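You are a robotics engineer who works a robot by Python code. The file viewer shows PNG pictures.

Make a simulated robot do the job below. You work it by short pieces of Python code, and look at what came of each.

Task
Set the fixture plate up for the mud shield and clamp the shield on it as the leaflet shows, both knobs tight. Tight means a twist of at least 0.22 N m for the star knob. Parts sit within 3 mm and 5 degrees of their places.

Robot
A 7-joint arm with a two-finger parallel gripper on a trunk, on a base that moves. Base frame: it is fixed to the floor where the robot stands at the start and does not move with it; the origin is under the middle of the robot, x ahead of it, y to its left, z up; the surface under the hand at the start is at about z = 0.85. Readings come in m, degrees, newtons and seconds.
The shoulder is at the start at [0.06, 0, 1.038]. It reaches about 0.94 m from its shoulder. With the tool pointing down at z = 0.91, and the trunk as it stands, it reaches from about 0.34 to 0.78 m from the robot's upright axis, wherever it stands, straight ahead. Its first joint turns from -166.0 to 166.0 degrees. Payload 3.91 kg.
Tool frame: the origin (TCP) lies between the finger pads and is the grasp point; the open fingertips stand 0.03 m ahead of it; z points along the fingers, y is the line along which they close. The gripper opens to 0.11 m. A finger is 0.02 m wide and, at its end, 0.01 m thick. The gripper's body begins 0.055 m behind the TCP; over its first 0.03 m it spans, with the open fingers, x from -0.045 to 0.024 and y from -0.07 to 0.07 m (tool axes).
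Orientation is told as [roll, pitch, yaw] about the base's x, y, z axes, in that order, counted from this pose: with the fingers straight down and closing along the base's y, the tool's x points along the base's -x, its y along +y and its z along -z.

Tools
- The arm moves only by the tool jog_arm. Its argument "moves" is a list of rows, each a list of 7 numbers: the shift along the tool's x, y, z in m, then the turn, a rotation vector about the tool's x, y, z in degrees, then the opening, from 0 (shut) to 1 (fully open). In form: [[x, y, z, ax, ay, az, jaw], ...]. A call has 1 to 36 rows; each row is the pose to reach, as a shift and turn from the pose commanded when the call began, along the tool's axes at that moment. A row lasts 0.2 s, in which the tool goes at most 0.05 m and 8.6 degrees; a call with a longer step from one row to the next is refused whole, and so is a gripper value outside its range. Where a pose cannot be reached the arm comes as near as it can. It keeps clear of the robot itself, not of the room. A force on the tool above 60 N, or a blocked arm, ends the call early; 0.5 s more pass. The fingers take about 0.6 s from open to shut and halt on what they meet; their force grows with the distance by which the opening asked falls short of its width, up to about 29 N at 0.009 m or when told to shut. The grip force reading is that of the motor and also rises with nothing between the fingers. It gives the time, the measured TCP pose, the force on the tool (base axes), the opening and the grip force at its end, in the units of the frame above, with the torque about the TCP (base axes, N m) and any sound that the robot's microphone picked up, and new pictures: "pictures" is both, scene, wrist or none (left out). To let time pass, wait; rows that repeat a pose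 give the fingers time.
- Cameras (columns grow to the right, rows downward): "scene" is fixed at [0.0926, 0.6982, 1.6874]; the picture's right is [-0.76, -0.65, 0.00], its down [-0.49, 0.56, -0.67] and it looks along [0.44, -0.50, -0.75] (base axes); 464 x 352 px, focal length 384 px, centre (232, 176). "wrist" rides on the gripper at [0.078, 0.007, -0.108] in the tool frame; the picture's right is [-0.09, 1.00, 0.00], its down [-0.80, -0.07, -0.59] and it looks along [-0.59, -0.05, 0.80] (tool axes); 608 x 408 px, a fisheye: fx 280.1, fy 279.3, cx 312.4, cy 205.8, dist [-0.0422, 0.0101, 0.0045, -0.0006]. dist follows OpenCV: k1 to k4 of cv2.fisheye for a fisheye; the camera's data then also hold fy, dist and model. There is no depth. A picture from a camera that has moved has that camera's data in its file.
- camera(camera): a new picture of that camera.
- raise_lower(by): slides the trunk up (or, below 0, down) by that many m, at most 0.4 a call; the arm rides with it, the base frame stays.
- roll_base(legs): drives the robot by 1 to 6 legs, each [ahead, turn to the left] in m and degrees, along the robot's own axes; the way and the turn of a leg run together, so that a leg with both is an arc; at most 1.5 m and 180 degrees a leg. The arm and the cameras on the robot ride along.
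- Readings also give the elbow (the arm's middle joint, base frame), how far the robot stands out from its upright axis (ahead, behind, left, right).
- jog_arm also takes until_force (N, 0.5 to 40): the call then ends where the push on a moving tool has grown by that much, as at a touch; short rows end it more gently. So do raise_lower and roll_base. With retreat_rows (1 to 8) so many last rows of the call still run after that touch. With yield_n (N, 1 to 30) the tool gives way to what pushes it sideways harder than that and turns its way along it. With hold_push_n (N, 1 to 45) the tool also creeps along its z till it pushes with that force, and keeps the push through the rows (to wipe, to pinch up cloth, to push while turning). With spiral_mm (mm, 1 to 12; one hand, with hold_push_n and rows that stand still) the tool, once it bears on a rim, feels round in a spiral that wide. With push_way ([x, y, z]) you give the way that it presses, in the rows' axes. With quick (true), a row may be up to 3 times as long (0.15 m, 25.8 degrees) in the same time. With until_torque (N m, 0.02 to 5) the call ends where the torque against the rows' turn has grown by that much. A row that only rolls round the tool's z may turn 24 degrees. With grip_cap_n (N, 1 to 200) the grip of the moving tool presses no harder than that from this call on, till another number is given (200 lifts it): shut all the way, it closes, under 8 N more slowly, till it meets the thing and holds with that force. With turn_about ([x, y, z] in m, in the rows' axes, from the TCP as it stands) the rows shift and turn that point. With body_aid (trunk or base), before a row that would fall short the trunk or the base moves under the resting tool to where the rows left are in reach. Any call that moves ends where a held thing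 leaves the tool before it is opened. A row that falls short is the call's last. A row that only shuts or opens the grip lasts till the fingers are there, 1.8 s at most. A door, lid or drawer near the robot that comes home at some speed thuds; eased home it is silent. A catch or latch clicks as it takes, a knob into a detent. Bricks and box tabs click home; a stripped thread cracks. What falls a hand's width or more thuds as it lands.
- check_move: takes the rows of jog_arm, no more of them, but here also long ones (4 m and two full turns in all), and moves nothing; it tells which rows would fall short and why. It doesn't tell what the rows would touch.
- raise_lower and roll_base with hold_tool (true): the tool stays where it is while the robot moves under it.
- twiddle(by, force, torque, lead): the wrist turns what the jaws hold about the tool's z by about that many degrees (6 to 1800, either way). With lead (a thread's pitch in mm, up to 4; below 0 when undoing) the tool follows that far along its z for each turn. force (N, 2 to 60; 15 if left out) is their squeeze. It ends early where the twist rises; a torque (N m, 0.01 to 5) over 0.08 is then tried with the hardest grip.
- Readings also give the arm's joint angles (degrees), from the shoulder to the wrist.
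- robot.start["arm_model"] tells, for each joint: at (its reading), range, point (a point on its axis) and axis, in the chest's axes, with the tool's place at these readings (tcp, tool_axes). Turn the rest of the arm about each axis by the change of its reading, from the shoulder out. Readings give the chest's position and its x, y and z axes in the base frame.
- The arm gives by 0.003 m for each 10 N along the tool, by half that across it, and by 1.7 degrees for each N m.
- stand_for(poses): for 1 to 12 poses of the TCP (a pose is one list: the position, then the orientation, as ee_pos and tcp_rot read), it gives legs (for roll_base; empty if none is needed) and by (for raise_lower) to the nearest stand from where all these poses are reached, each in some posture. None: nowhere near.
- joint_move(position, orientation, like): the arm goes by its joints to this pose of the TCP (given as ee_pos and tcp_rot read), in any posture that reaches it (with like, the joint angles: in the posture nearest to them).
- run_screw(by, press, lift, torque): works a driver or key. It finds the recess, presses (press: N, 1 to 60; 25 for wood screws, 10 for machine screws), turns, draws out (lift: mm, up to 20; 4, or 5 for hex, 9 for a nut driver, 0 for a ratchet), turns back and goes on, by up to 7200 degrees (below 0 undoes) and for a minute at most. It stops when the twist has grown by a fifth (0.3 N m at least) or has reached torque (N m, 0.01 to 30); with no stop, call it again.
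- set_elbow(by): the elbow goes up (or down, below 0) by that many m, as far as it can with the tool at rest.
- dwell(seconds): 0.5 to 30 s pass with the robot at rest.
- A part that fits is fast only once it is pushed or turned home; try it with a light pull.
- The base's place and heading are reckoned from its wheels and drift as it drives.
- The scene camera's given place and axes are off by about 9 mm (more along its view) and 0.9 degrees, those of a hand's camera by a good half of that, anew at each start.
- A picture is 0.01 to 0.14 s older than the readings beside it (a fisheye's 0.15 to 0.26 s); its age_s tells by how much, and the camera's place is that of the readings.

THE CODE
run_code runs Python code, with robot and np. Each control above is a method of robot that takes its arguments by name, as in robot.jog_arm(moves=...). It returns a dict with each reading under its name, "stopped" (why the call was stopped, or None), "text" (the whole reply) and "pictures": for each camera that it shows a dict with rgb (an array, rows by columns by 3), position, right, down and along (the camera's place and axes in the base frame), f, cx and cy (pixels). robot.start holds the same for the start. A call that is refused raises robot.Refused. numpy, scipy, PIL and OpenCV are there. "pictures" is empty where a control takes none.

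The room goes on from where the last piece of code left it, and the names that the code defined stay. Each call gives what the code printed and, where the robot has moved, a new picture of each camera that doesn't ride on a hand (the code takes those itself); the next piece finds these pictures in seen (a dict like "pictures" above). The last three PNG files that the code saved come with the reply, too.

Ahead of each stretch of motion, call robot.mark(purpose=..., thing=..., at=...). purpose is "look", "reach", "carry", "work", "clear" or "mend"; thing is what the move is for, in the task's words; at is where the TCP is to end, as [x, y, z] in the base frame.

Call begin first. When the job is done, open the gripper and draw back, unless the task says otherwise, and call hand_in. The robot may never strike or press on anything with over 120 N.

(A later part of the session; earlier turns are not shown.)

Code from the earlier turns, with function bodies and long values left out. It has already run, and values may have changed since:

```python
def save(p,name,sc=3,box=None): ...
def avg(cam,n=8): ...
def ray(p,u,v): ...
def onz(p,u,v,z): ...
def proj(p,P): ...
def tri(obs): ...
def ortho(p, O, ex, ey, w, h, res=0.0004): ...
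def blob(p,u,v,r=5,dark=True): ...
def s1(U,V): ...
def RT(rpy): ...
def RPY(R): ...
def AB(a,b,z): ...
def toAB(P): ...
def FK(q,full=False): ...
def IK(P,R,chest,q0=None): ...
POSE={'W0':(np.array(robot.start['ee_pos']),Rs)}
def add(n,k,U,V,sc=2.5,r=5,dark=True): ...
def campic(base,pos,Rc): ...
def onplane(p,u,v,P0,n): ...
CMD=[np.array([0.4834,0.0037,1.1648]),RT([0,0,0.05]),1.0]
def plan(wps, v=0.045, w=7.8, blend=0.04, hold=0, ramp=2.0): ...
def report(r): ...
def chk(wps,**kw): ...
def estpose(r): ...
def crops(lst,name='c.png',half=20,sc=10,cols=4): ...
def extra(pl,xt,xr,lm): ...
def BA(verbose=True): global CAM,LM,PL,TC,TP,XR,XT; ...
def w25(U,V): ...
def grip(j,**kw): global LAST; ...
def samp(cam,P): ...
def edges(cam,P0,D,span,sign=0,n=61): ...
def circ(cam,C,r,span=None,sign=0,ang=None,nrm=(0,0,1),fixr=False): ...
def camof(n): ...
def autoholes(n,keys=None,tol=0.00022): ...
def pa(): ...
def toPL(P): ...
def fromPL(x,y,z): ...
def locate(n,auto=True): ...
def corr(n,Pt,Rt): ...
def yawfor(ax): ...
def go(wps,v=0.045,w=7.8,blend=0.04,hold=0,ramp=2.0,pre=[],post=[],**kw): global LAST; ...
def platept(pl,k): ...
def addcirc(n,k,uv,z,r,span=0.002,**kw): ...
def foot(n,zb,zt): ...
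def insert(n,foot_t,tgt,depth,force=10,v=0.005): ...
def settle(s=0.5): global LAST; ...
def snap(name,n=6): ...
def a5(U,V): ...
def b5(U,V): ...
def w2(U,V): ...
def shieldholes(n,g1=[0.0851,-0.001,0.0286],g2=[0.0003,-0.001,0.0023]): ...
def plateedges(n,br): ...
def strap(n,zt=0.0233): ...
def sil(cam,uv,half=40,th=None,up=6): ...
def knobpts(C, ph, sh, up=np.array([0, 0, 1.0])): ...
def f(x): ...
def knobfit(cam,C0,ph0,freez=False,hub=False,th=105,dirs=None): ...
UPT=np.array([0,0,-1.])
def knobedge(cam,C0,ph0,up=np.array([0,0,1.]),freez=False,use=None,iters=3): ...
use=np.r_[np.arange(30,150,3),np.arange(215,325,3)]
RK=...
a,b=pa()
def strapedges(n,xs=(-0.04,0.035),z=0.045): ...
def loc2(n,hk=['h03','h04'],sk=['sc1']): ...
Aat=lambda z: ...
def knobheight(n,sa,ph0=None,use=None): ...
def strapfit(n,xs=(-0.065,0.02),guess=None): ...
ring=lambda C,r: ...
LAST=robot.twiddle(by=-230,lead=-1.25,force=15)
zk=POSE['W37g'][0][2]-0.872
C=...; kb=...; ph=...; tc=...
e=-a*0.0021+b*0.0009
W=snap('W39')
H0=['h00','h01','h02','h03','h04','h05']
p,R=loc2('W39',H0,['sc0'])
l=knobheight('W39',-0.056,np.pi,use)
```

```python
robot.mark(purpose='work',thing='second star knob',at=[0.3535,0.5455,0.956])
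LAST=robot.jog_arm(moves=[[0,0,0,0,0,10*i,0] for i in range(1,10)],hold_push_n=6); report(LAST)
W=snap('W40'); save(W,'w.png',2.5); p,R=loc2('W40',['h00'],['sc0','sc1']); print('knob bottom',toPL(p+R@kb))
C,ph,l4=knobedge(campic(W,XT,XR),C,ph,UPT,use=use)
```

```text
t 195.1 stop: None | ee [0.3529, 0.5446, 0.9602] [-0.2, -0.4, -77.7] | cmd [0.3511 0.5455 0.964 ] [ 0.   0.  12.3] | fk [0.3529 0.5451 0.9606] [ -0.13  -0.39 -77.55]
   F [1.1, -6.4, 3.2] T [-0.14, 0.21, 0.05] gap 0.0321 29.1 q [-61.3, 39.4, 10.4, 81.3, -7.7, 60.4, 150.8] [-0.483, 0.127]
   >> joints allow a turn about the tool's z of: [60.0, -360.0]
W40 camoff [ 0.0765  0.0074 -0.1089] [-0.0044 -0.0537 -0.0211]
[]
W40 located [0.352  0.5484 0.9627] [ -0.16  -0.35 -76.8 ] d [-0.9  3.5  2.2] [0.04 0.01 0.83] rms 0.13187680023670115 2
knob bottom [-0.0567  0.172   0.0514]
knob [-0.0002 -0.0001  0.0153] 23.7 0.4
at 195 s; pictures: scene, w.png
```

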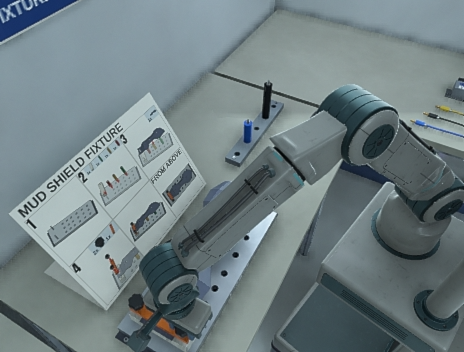

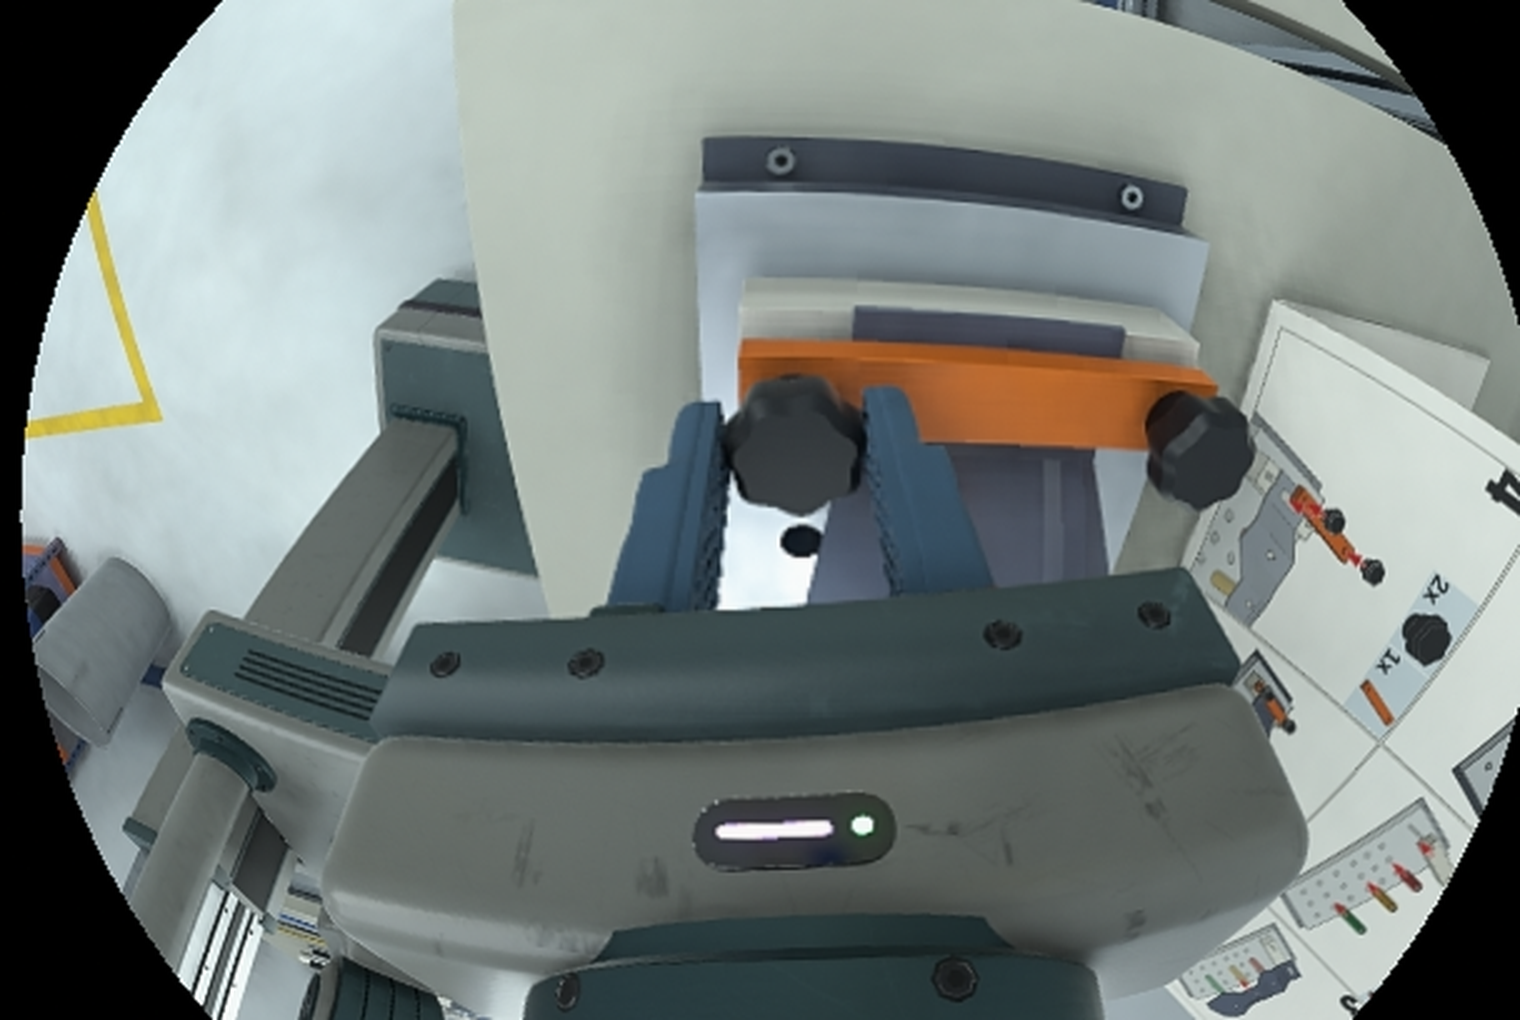

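```python
Rm=estpose(LAST)[1]; d=Rm.T@np.array([0.0001,-0.0008,0.0007])
LAST=robot.jog_arm(moves=[list(d)+[0,0,0,0]]); report(LAST)
LAST=robot.twiddle(by=1560,lead=1.25,force=15,torque=0.32); report(LAST)
W=snap('W41'); save(W,'w.png',2.5)
save(avg('scene',4),'s.png',10,(110,270,220,352))
```

```text
t 195.3 stop: None | ee [0.3529, 0.5446, 0.9602] [-0.1, -0.4, -77.7] | cmd [0.3511 0.5455 0.964 ] [ 0.   0.  12.3] | fk [0.3537 0.5447 0.9605] [ -0.08  -0.43 -77.73]
   F [1.8, -6.3, 4.5] T [-0.15, 0.29, 0.01] gap 0.0321 29.2 q [-61.3, 39.4, 10.3, 81.3, -7.7, 60.4, 150.9] [-0.483, 0.127]
   >> joints allow a turn about the tool's z of: [60.0, -360.0]
t 260.8 stop: the twist at the wrist rose to the torque asked for | ee [0.3528, 0.545, 0.9558] [-0.7, -0.5, -14.7] | cmd [0.3511 0.5455 0.964 ] [ 0.   0.  12.3] | fk [0.3535 0.5453 0.9552] [ -0.76  -0.59 -14.81]
   F [-0.3, -0.1, 0.4] T [0.01, 0.01, 0.0] gap 0.0502 0.1 q [-68.6, 39.6, -0.8, 81.2, -0.2, 59.9, 82.9] [-0.483, 0.127]
   >> mean force: [-0.33, -0.26, -0.09]
   >> fingers rolled: 1434.0
   >> strokes: 11
   >> stopped: the twist at the wrist rose to the torque asked for
W41 camoff [ 0.0764  0.0087 -0.107 ] [ 0.0109  0.0282 -0.0492]
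at 261 s; pictures: scene, w.png, s.png
```

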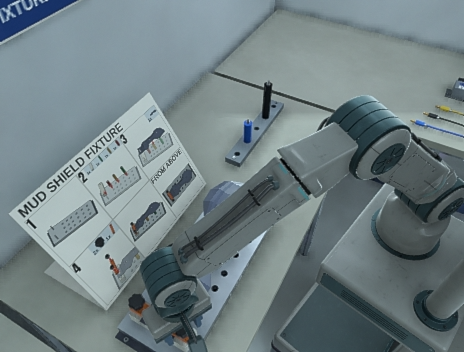

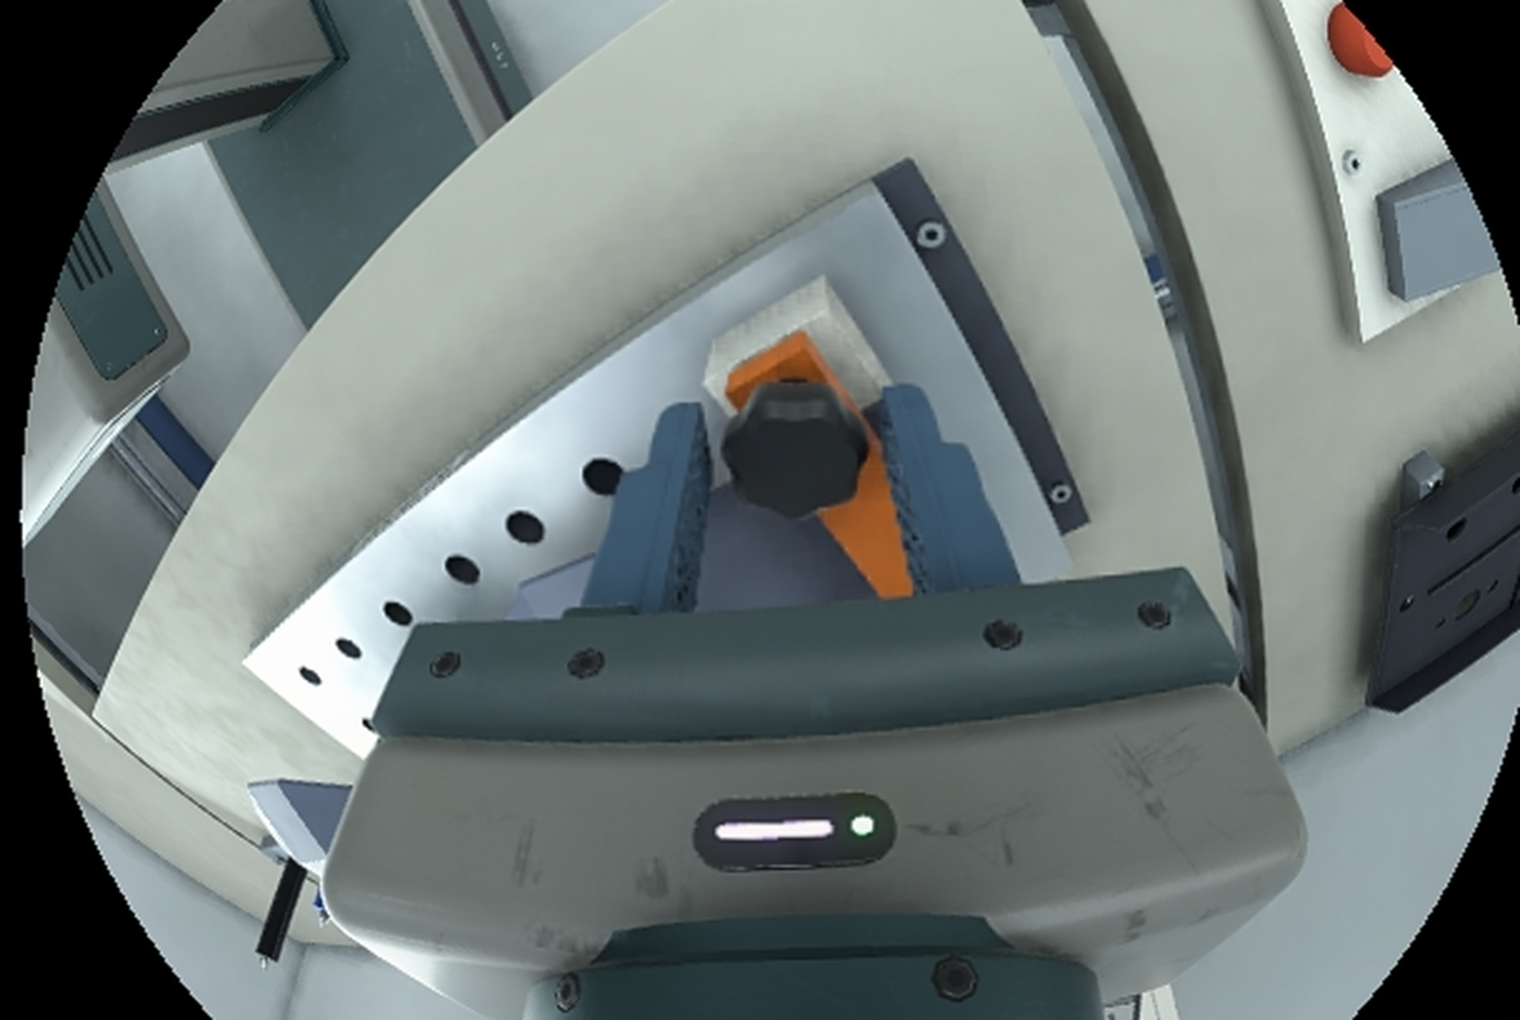

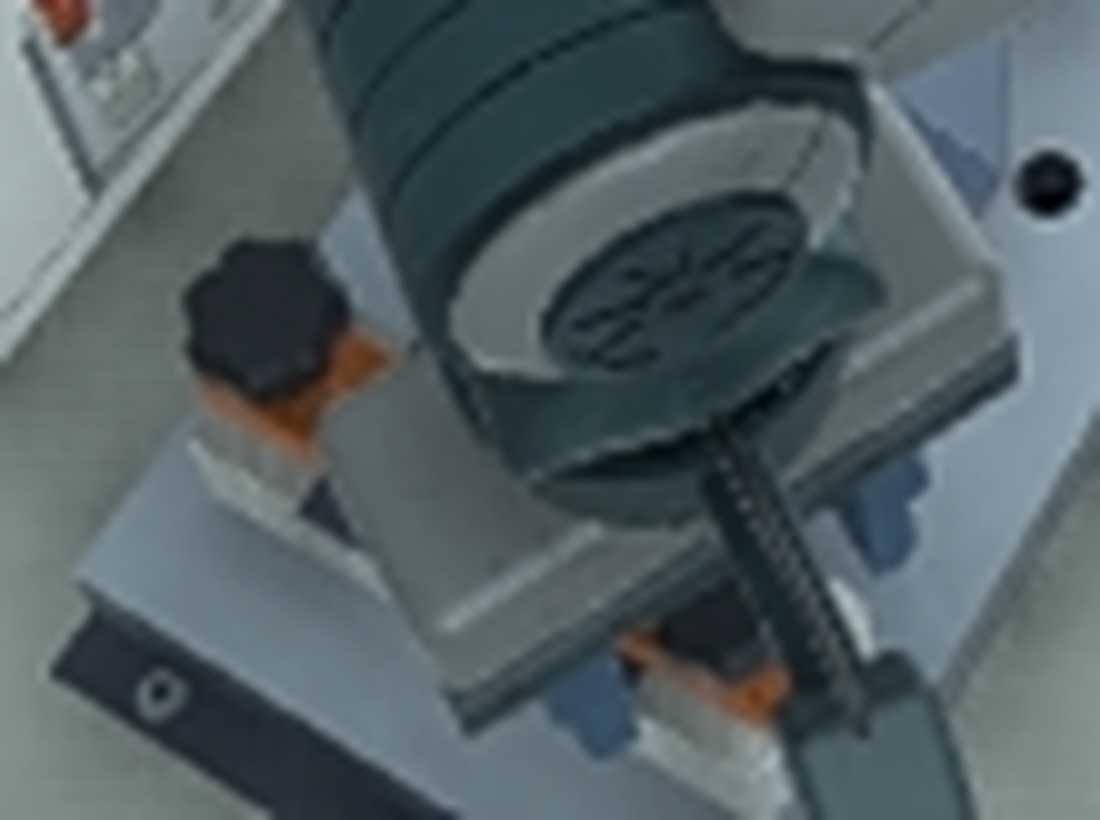

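```python
add('W41','sc0',930,235,r=2.4); add('W41','sc1',1061,493,r=2); p,R=loc2('W41',['h01','h02'],[]); l=knobheight('W41',-0.056,None,use)
CMD[:]=[POSE['W41'][0].copy(),POSE['W41'][1].copy(),0.05/0.11]
P1=fromPL(0.056,0.1681,0.0845)
robot.mark(purpose='reach',thing='first star knob',at=list(P1))
go([(CMD[0]+[0,0,0.05],None,0.48),(P1+[0,0,0.05],RK,None),(P1,None,None)],v=0.03,blend=0.02,hold=2)
W=snap('W42'); save(W,'w.png',2.5); p,R=loc2('W42'); print(toPL(p)); l=knobheight('W42',0.056,None,use)
```

```text
[('h01', np.float64(7.94), [0.8, 0.0]), ('h02', np.float64(8.02), [1.3, 0.0])]
W41 located [0.353  0.5454 0.9555] [ -0.72  -0.5  -15.01] d [-0.3  0.2  0.1] [ 0.03  0.03 -0.26] rms 0.15583310649101756 4
W41 knob in tool [-0.0001 -0.0002  0.014 ] phase 32.0 fit 0.45 top [-0.056   0.1681  0.0702]
t 263.2 stop: None | ee [0.4627, 0.5683, 0.9565] [0.0, -0.1, 12.4] | cmd [0.4627 0.5687 0.9557] [ 0.   0.  12.3] | fk [0.4628 0.5683 0.9559] [ 0.04 -0.02 12.39]
   F [0.0, -0.1, -0.1] T [-0.04, 0.03, 0.01] gap 0.0534 0.0 q [-57.5, 50.6, 4.6, 60.4, -3.8, 69.1, 49.4] [-0.483, 0.127]
   >> mean force: [-0.27, 0.01, -0.33]
   >> joints allow a turn about the tool's z of: [140.0, -240.0]
W42 camoff [ 0.0751  0.0073 -0.1073] [-0.073   0.0609  0.0385]
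[('h03', np.float64(8.06), [-0.1, 0.2]), ('h04', np.float64(7.97), [-0.0, 0.2])]
W42 located [0.4629 0.5679 0.9558] [ 0.01 -0.06 12.4 ] d [ 0.1 -0.4 -0.3] [-0.01 -0.    0.  ] rms 0.011965223549061188 3
[0.056  0.1672 0.0847]
W42 knob in tool [-0.     0.001  0.014] phase 9.6 fit 0.45 top [0.056  0.1682 0.0708]
at 263 s; pictures: scene, w.png
```

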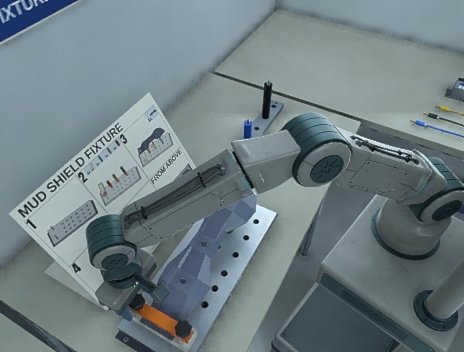

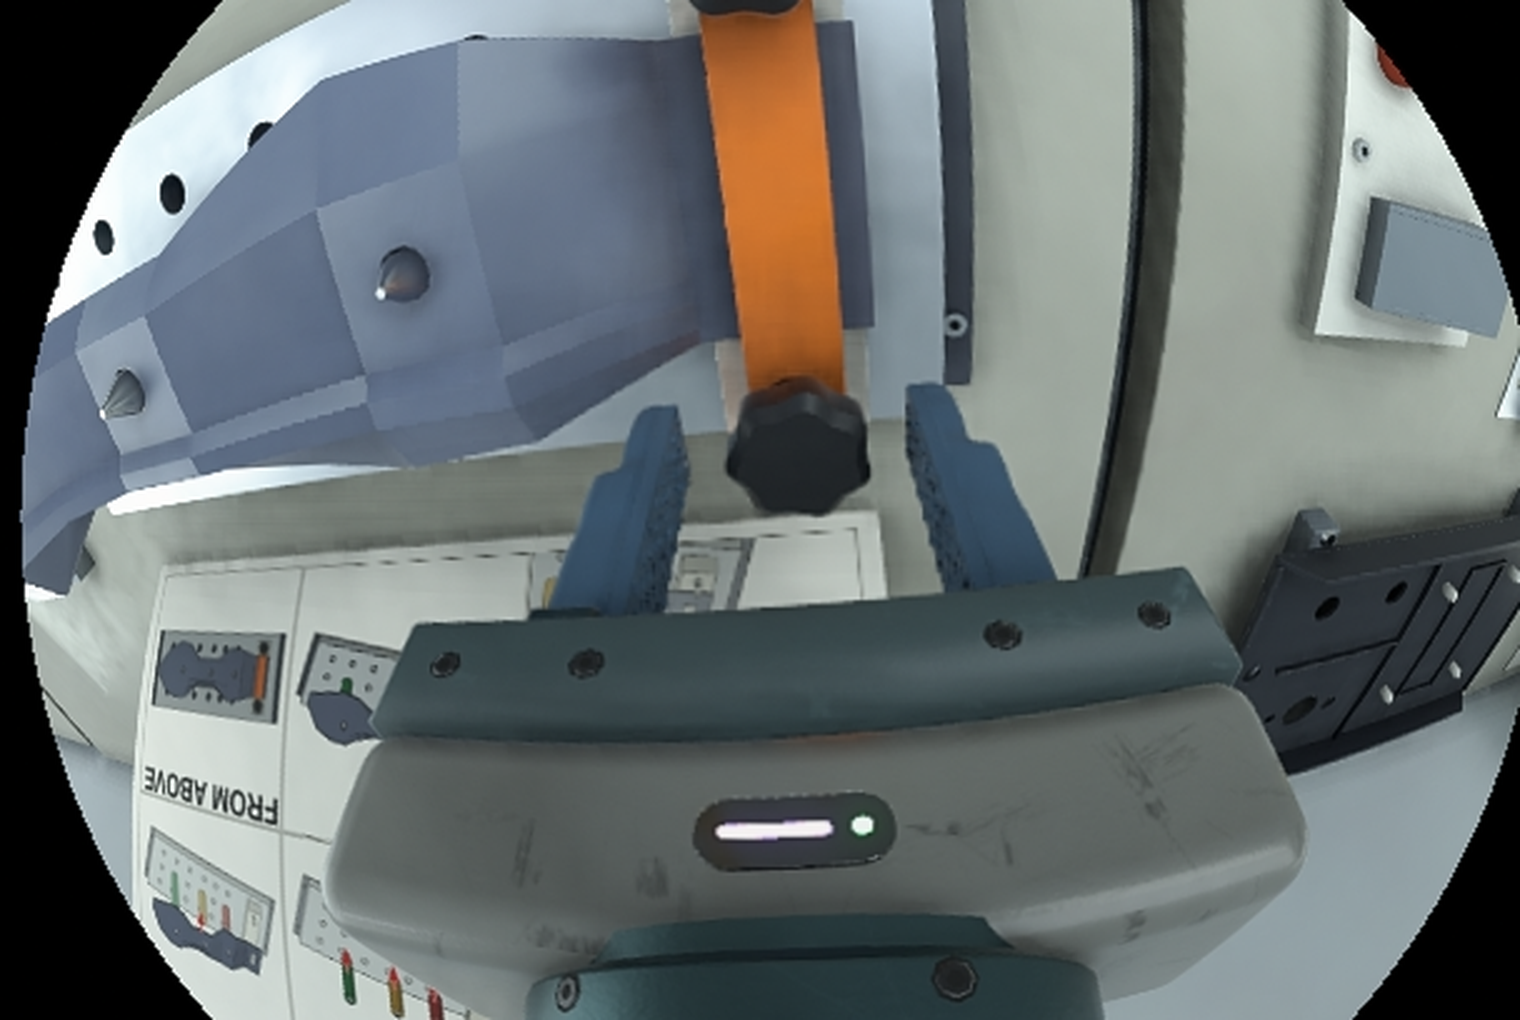

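```python
robot.mark(purpose='work',thing='first star knob',at=list(P1))
go([(CMD[0]+b*0.0008,None,0.37)],ramp=0,hold=1)
LAST=robot.twiddle(by=360,lead=1.25,force=20,torque=0.32); report(LAST)
W=snap('W43'); save(W,'w.png',2.5)
save(avg('scene',4),'s.png',10,(110,270,220,352))
```

```text
t 263.9 stop: None | ee [0.4621, 0.5708, 0.9559] [0.0, -0.1, 12.4] | cmd [0.4625 0.5695 0.9557] [ 0.   0.  12.3] | fk [0.4625 0.5698 0.9565] [ 0.12 -0.09 12.37]
   F [0.8, 0.3, 0.1] T [0.02, -0.02, -0.03] gap 0.0408 0.0 q [-57.6, 50.7, 4.6, 60.1, -3.8, 69.2, 49.5] [-0.483, 0.127]
   >> joints allow a turn about the tool's z of: [140.0, -240.0]
t 280.9 stop: the twist at the wrist rose to the torque asked for | ee [0.4621, 0.5694, 0.954] [0.1, 0.1, 28.2] | cmd [0.4625 0.5695 0.9557] [ 0.   0.  12.3] | fk [0.4619 0.5695 0.9545] [ 0.01  0.15 28.31]
   F [-0.8, 0.4, -1.3] T [-0.01, -0.01, 0.0] gap 0.0505 0.0 q [-56.1, 51.0, 7.7, 60.1, -6.3, 69.4, 34.9] [-0.483, 0.127]
   >> mean force: [-0.54, -0.25, 0.02]
   >> fingers rolled: 149.0
   >> strokes: 4
   >> stopped: the twist at the wrist rose to the torque asked for
W43 camoff [ 0.0761  0.0056 -0.1077] [ 0.1461 -0.0692  0.0631]
at 281 s; pictures: scene, w.png, s.png
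```

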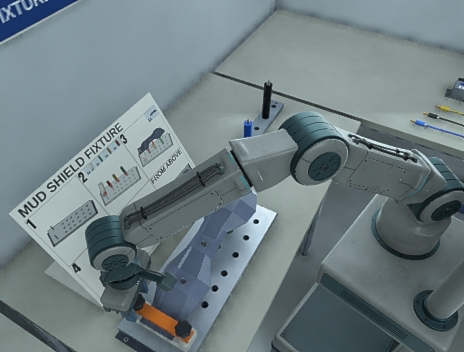

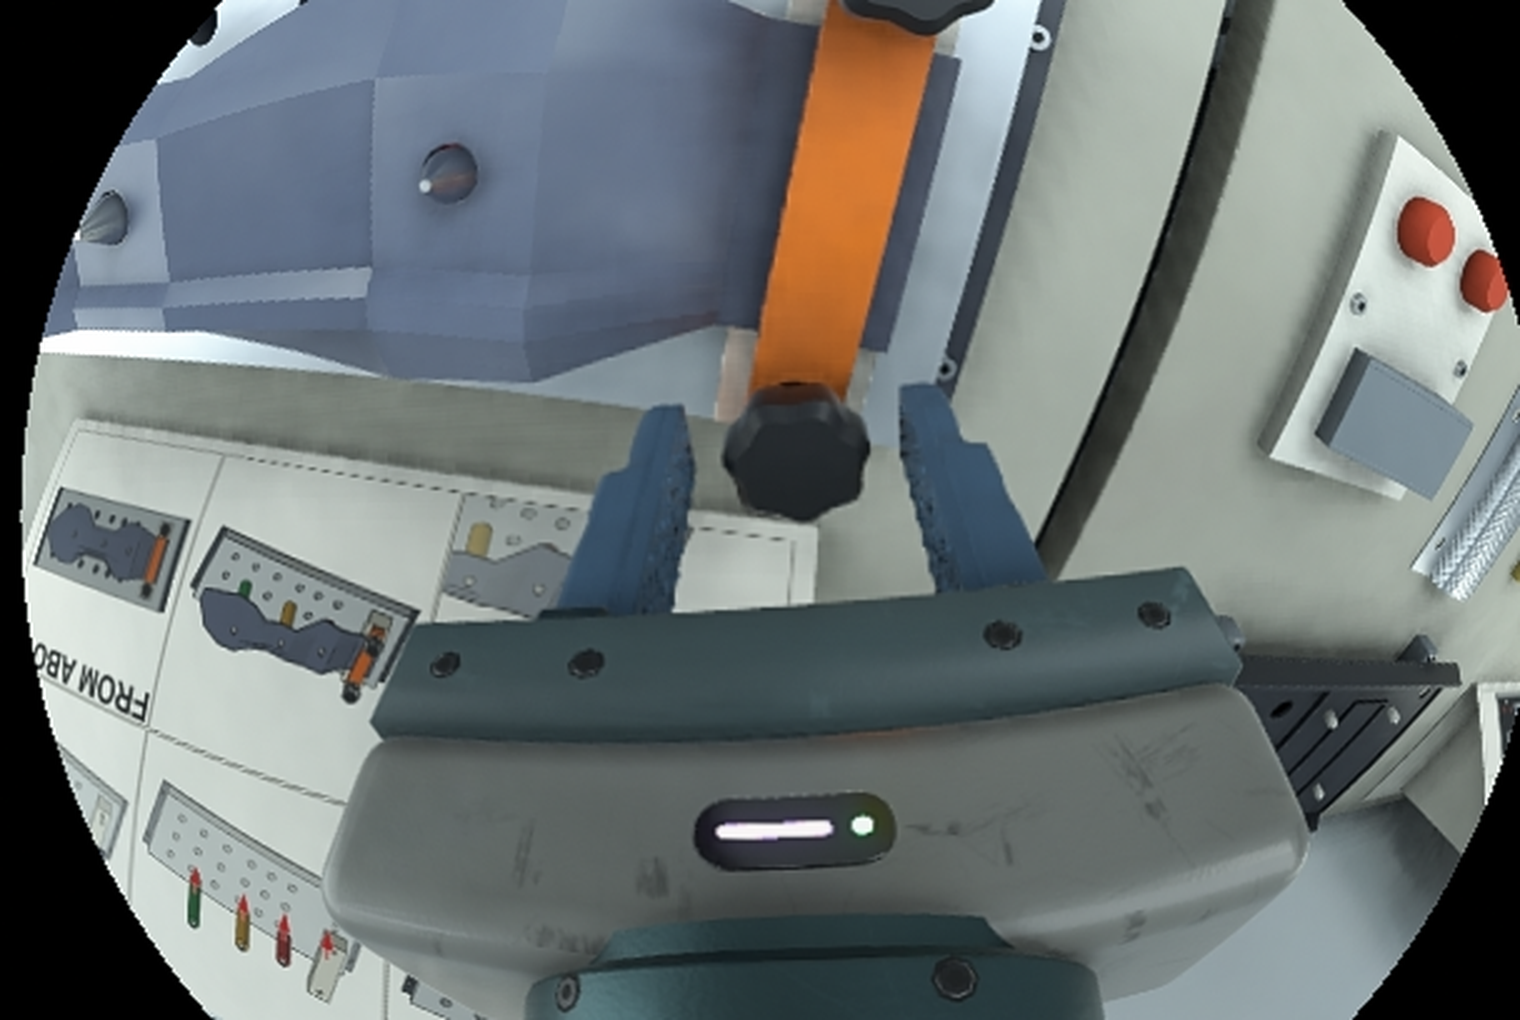

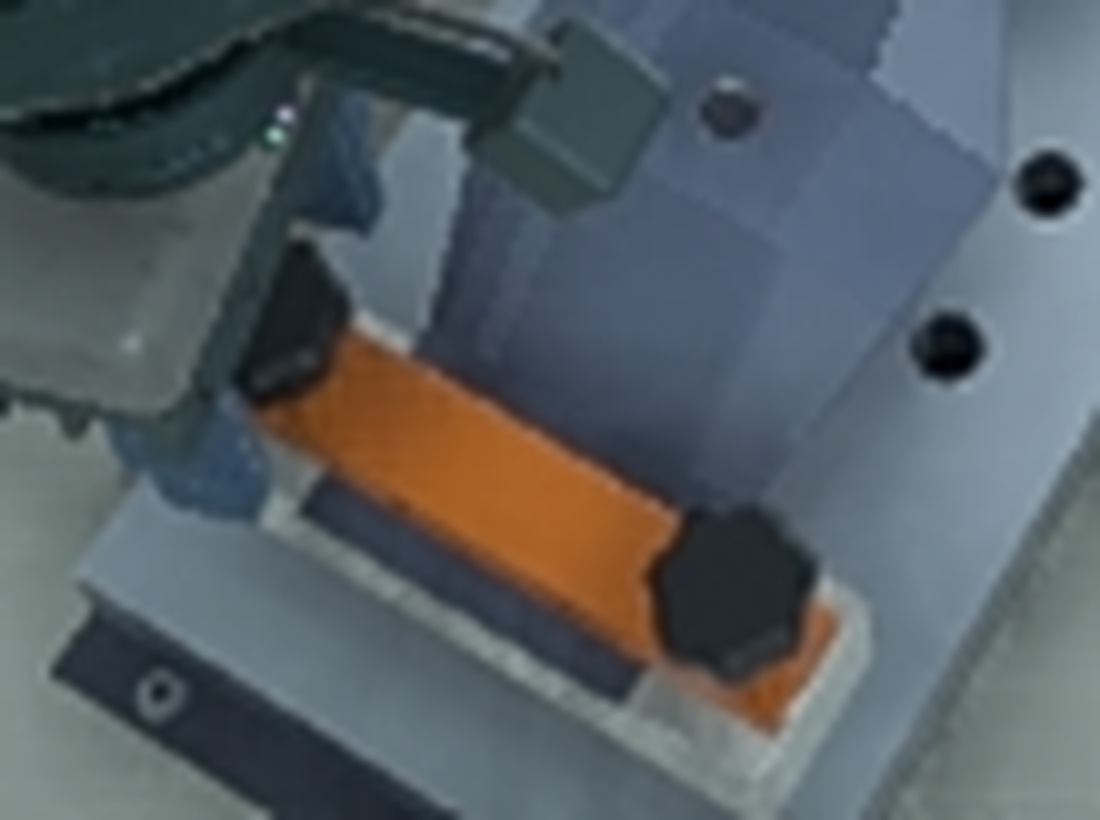

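```python
CMD[:]=[POSE['W43'][0].copy(),POSE['W43'][1].copy(),0.0505/0.11]
P0=fromPL(-0.056,0.1683,0.0845)
robot.mark(purpose='reach',thing='second star knob',at=list(P0))
# knob phase from W41: 32 deg in the tool at yaw -15 -> square grip at yaw -21.3 + 25.7
go([(CMD[0]+[0,0,0.05],None,None),(P0+[0,0,0.05],RT([0,0,4.4]),None),(P0,None,0.42)],v=0.03,blend=0.02,hold=2)
W=snap('W44'); save(W,'w.png',2.5); p,R=loc2('W44',H0,[]); print(toPL(p)); l=knobheight('W44',-0.056,None,use)
```

```text
t 283.2 stop: None | ee [0.3531, 0.5435, 0.9572] [-0.1, 0.3, 4.4] | cmd [0.3532 0.5451 0.9557] [0.  0.  4.4] | fk [0.3537 0.5434 0.9557] [-0.13  0.21  4.39]
   F [0.6, 0.0, 0.5] T [0.02, -0.01, 0.0] gap 0.0476 0.1 q [-65.4, 39.1, 3.6, 82.1, -2.5, 59.1, 65.1] [-0.483, 0.127]
   >> mean force: [0.05, 0.16, -0.28]
   >> joints allow a turn about the tool's z of: [140.0, -270.0]
W44 camoff [ 0.0752  0.0063 -0.1083] [ 0.0169 -0.0521 -0.0156]
[('h00', np.float64(8.04), [0.5, 0.1]), ('h01', np.float64(8.03), [0.5, 0.1]), ('h02', np.float64(8.01), [0.5, 0.2]), ('h03', np.float64(7.96), [0.7, 0.2]), ('h04', np.float64(7.83), [0.7, 0.2]), ('h05', np.float64(7.76), [0.3, 0.5])]
W44 located [0.353  0.5434 0.9563] [-0.13  0.26  4.37] d [-0.5 -0.   0.1] [-0.02  0.   -0.03] rms 0.06834970143473262 6
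[-0.0566  0.1667  0.0852]
W44 knob in tool [0.     0.0017 0.014 ] phase 48.5 fit 0.45 top [-0.056   0.1683  0.0704]
at 283 s; pictures: scene, w.png
```

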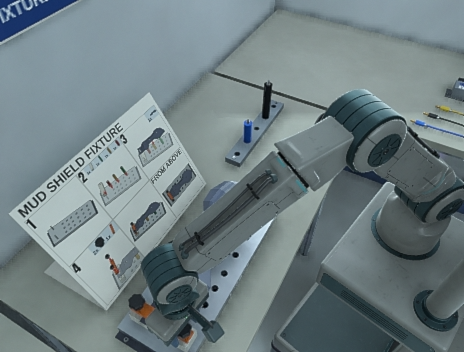

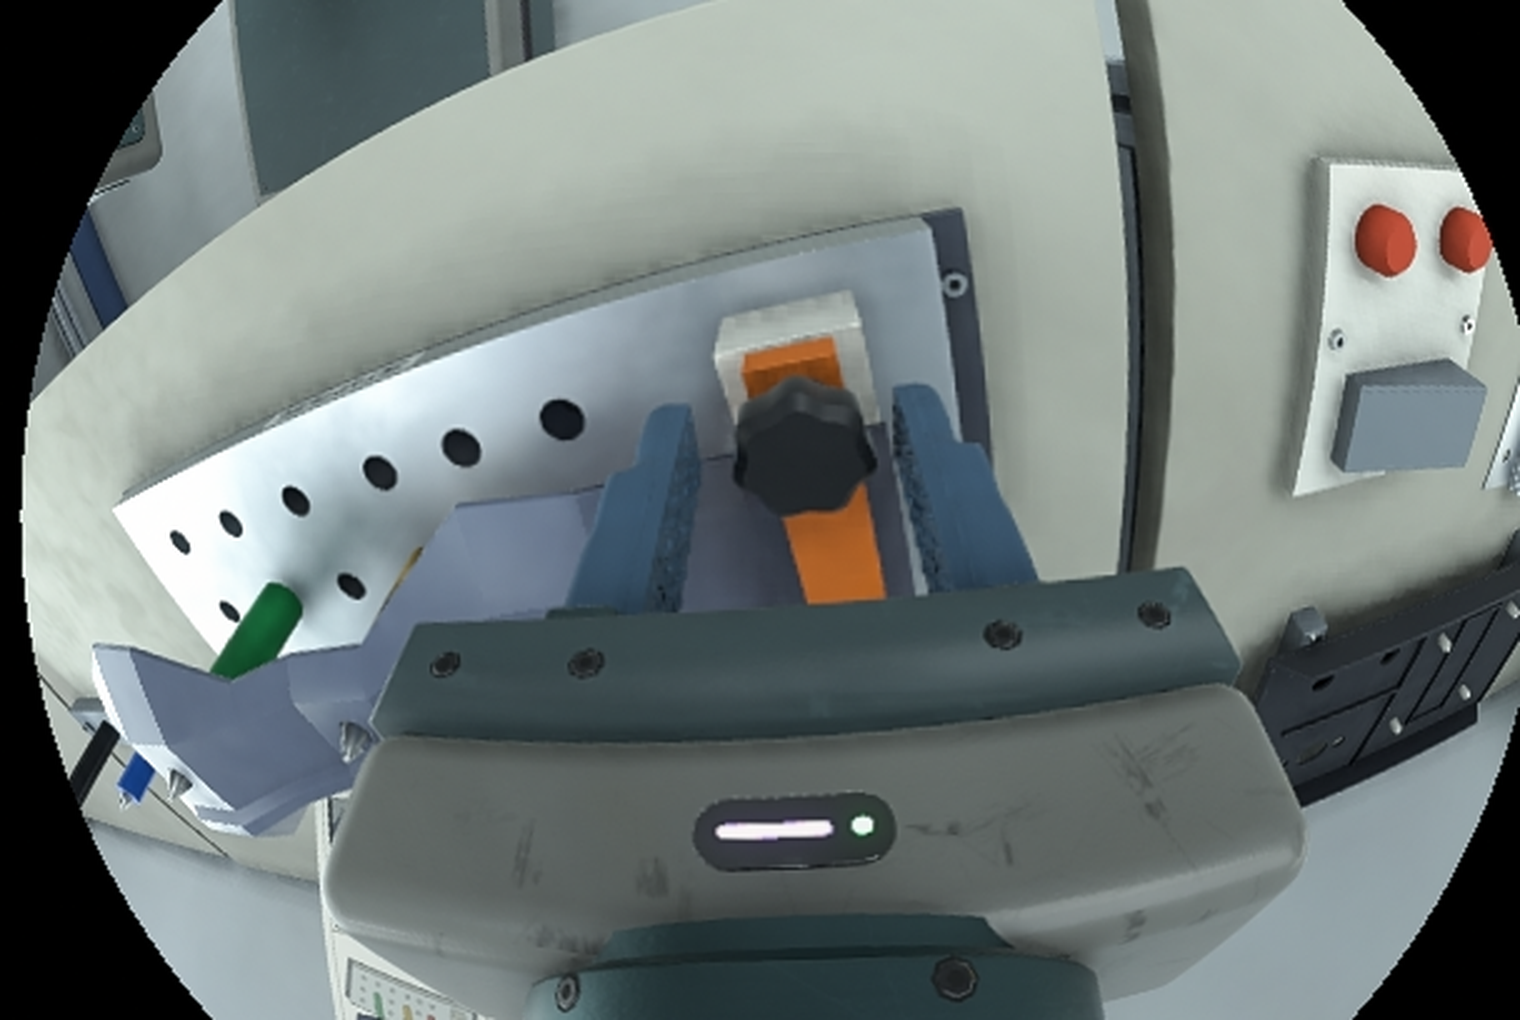

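```python
robot.mark(purpose='work',thing='second star knob',at=list(P0))
go([(CMD[0]+a*0.0005+b*0.0013,None,0.38)],ramp=0,hold=1,post=[0.0])
LAST=robot.jog_arm(moves=[[0,0,0,0,0,1.5*i,0] for i in range(1,31)],until_torque=0.3); report(LAST)
W=snap('W45'); save(W,'w.png',2.5)
```

```text
t 284.2 stop: None | ee [0.3527, 0.545, 0.9569] [-0.2, 0.3, 4.4] | cmd [0.3534 0.5465 0.9557] [0.  0.  4.4] | fk [0.3544 0.5449 0.9565] [-0.13  0.21  4.38]
   F [-1.9, -0.4, 1.6] T [0.19, -0.02, -0.02] gap 0.0326 28.9 q [-65.4, 39.3, 3.6, 81.6, -2.5, 59.4, 65.1] [-0.483, 0.127]
   >> mean force: [-1.05, 0.3, 0.79]
   >> joints allow a turn about the tool's z of: [140.0, -270.0]
t 285.1 stop: stopped in row 3: the torque grew by the amount asked; the commanded pose is now the measured one | ee [0.3529, 0.5451, 0.9569] [-0.2, 0.2, 3.7] | cmd [0.3534 0.5465 0.9557] [0.  0.  4.4] | fk [0.3542 0.5458 0.9565] [-0.16  0.18  3.66]
   F [-0.6, -1.8, -0.6] T [0.45, 0.0, -0.16] gap 0.0326 29.0 q [-65.6, 39.4, 3.4, 81.4, -2.4, 59.5, 65.8] [-0.483, 0.127]
   >> joints allow a turn about the tool's z of: [140.0, -270.0]
   >> stopped in row 3: the torque grew by the amount asked; the commanded pose is now the measured one
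W45 camoff [ 0.0768  0.0078 -0.1064] [-0.0233  0.0108  0.0353]
at 285 s; pictures: scene, w.png
```

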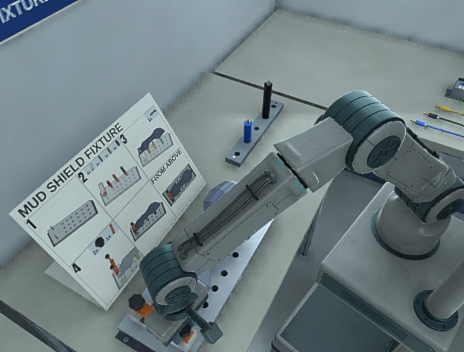

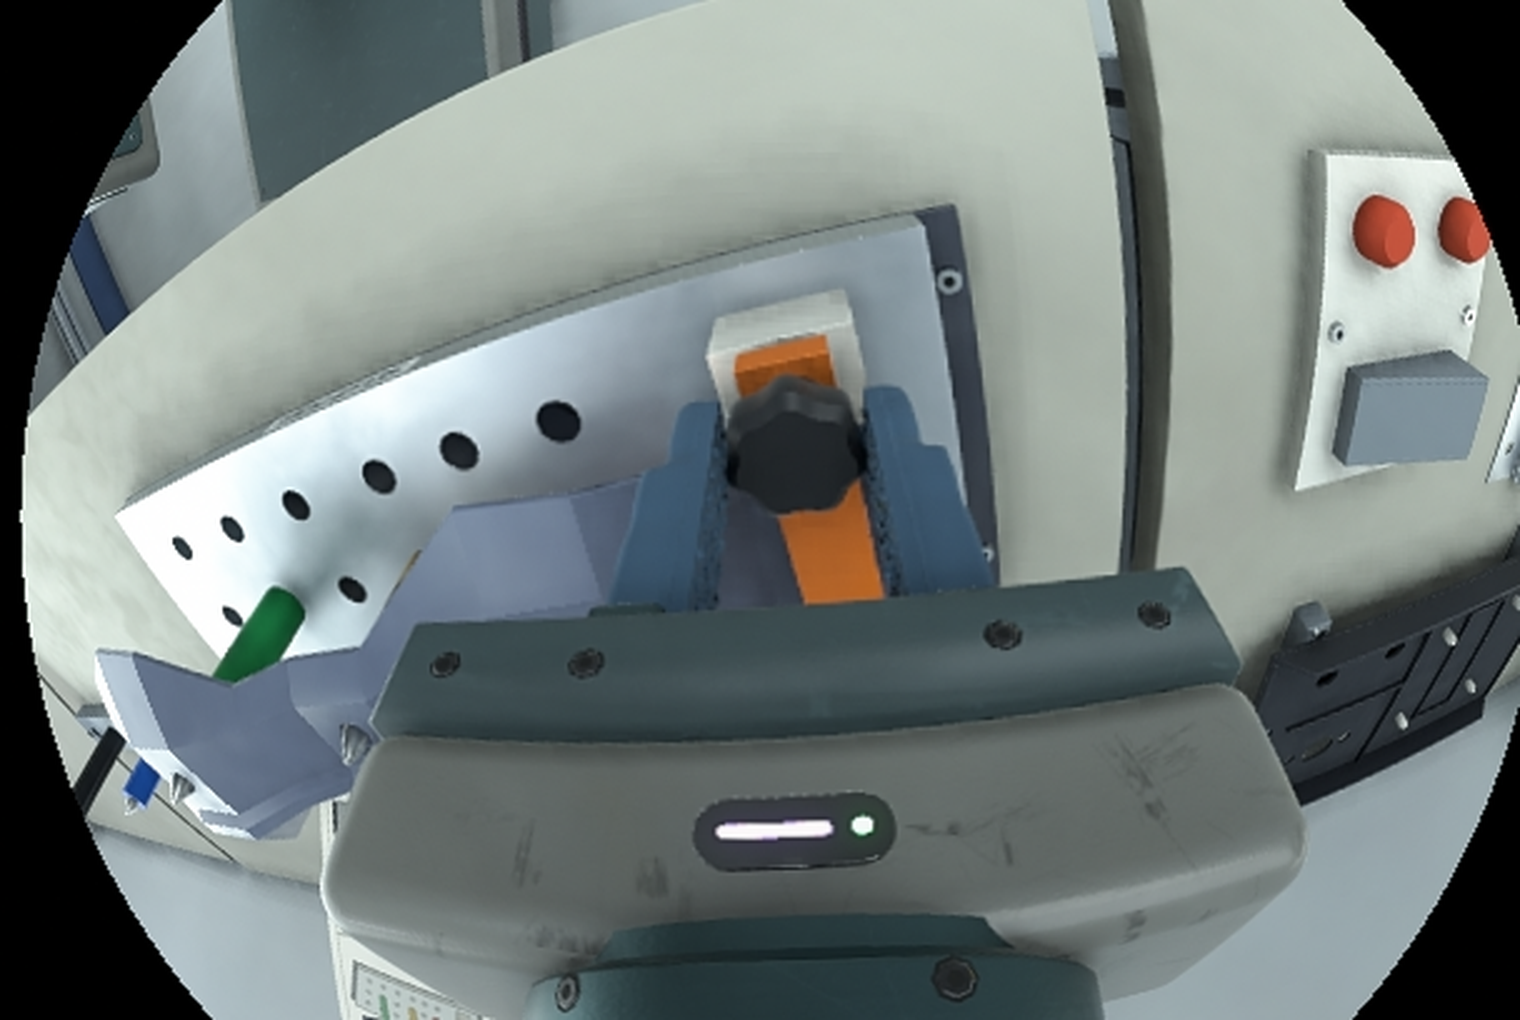

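```python
CMD[:]=[POSE['W45'][0].copy(),POSE['W45'][1].copy(),0.0]
Pe=AB(0.47,0.30,1.13)
robot.mark(purpose='clear',thing='star knobs',at=list(Pe))
grip(0.46)
go([(CMD[0]+[0,0,0.12],None,0.6),(Pe,RK,1.0)],blend=0.05,hold=2)
W=snap('W46'); save(W,'w.png',2.5); SF=avg('scene',6); save(SF,'s.png',3)
p,R=locate('W46')
cs=campic(SF,CAM['S']['position'],np.array([CAM['S'][k] for k in('right','down','along')]).T); c=CAM['W46']
hs_=[fromPL(0,0.085,0.061),fromPL(0,0,0.087),fromPL(0,-0.11,0.113)]
crops([(cc,*proj(cc,h),proj(cc,ring(h,0.0065))) for cc in (c,cs) for h in hs_],half=15,sc=12,cols=3)
```

```text
t 286.0 stop: None | ee [0.3529, 0.5453, 0.9566] [-0.2, 0.2, 4.2] | cmd [0.3537 0.5455 0.9567] [-0.18  0.19  3.68] | fk [0.3538 0.546  0.9566] [-0.13  0.21  4.17]
   F [0.2, -0.3, 0.3] T [0.04, 0.0, 0.0] gap 0.0507 0.0 q [-65.5, 39.4, 3.6, 81.4, -2.5, 59.5, 65.4] [-0.483, 0.127]
   >> mean force: [-0.29, -0.12, 0.37]
   >> joints allow a turn about the tool's z of: [140.0, -270.0]
t 288.2 stop: None | ee [0.3974, 0.3957, 1.1281] [0.3, 0.0, 12.6] | cmd [0.3953 0.3932 1.13  ] [ 0.   0.  12.3] | fk [0.3982 0.3944 1.1289] [ 0.32 -0.03 12.6 ]
   F [0.6, 0.0, 0.5] T [0.0, 0.01, -0.01] gap 0.1094 0.0 q [-52.9, 14.1, 3.6, 92.5, -0.7, 73.2, 44.0] [-0.483, 0.127]
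   >> mean force: [0.15, -0.34, -0.1]
   >> joints allow a turn about the tool's z of: [130.0, -270.0]
W46 camoff [ 0.0766  0.0066 -0.1077] [ 0.0565  0.0788 -0.1304]
[('h00', np.float64(7.92), [0.4, 0.1]), ('h01', np.float64(7.89), [0.1, 0.3]), ('h02', np.float64(7.87), [0.3, 0.3]), ('h03', np.float64(7.77), [0.1, 0.3]), ('h04', np.float64(7.84), [0.1, 0.4]), ('h05', np.float64(7.71), [0.1, 0.3])]
W46 located [0.3977 0.3946 1.1289] [ 0.3   0.   12.63] d [-0.2 -0.2  0.3] [-0.01  0.01  0.03] rms 0.055708926310006825 6
at 288 s; pictures: scene, w.png, s.png, c.png
```

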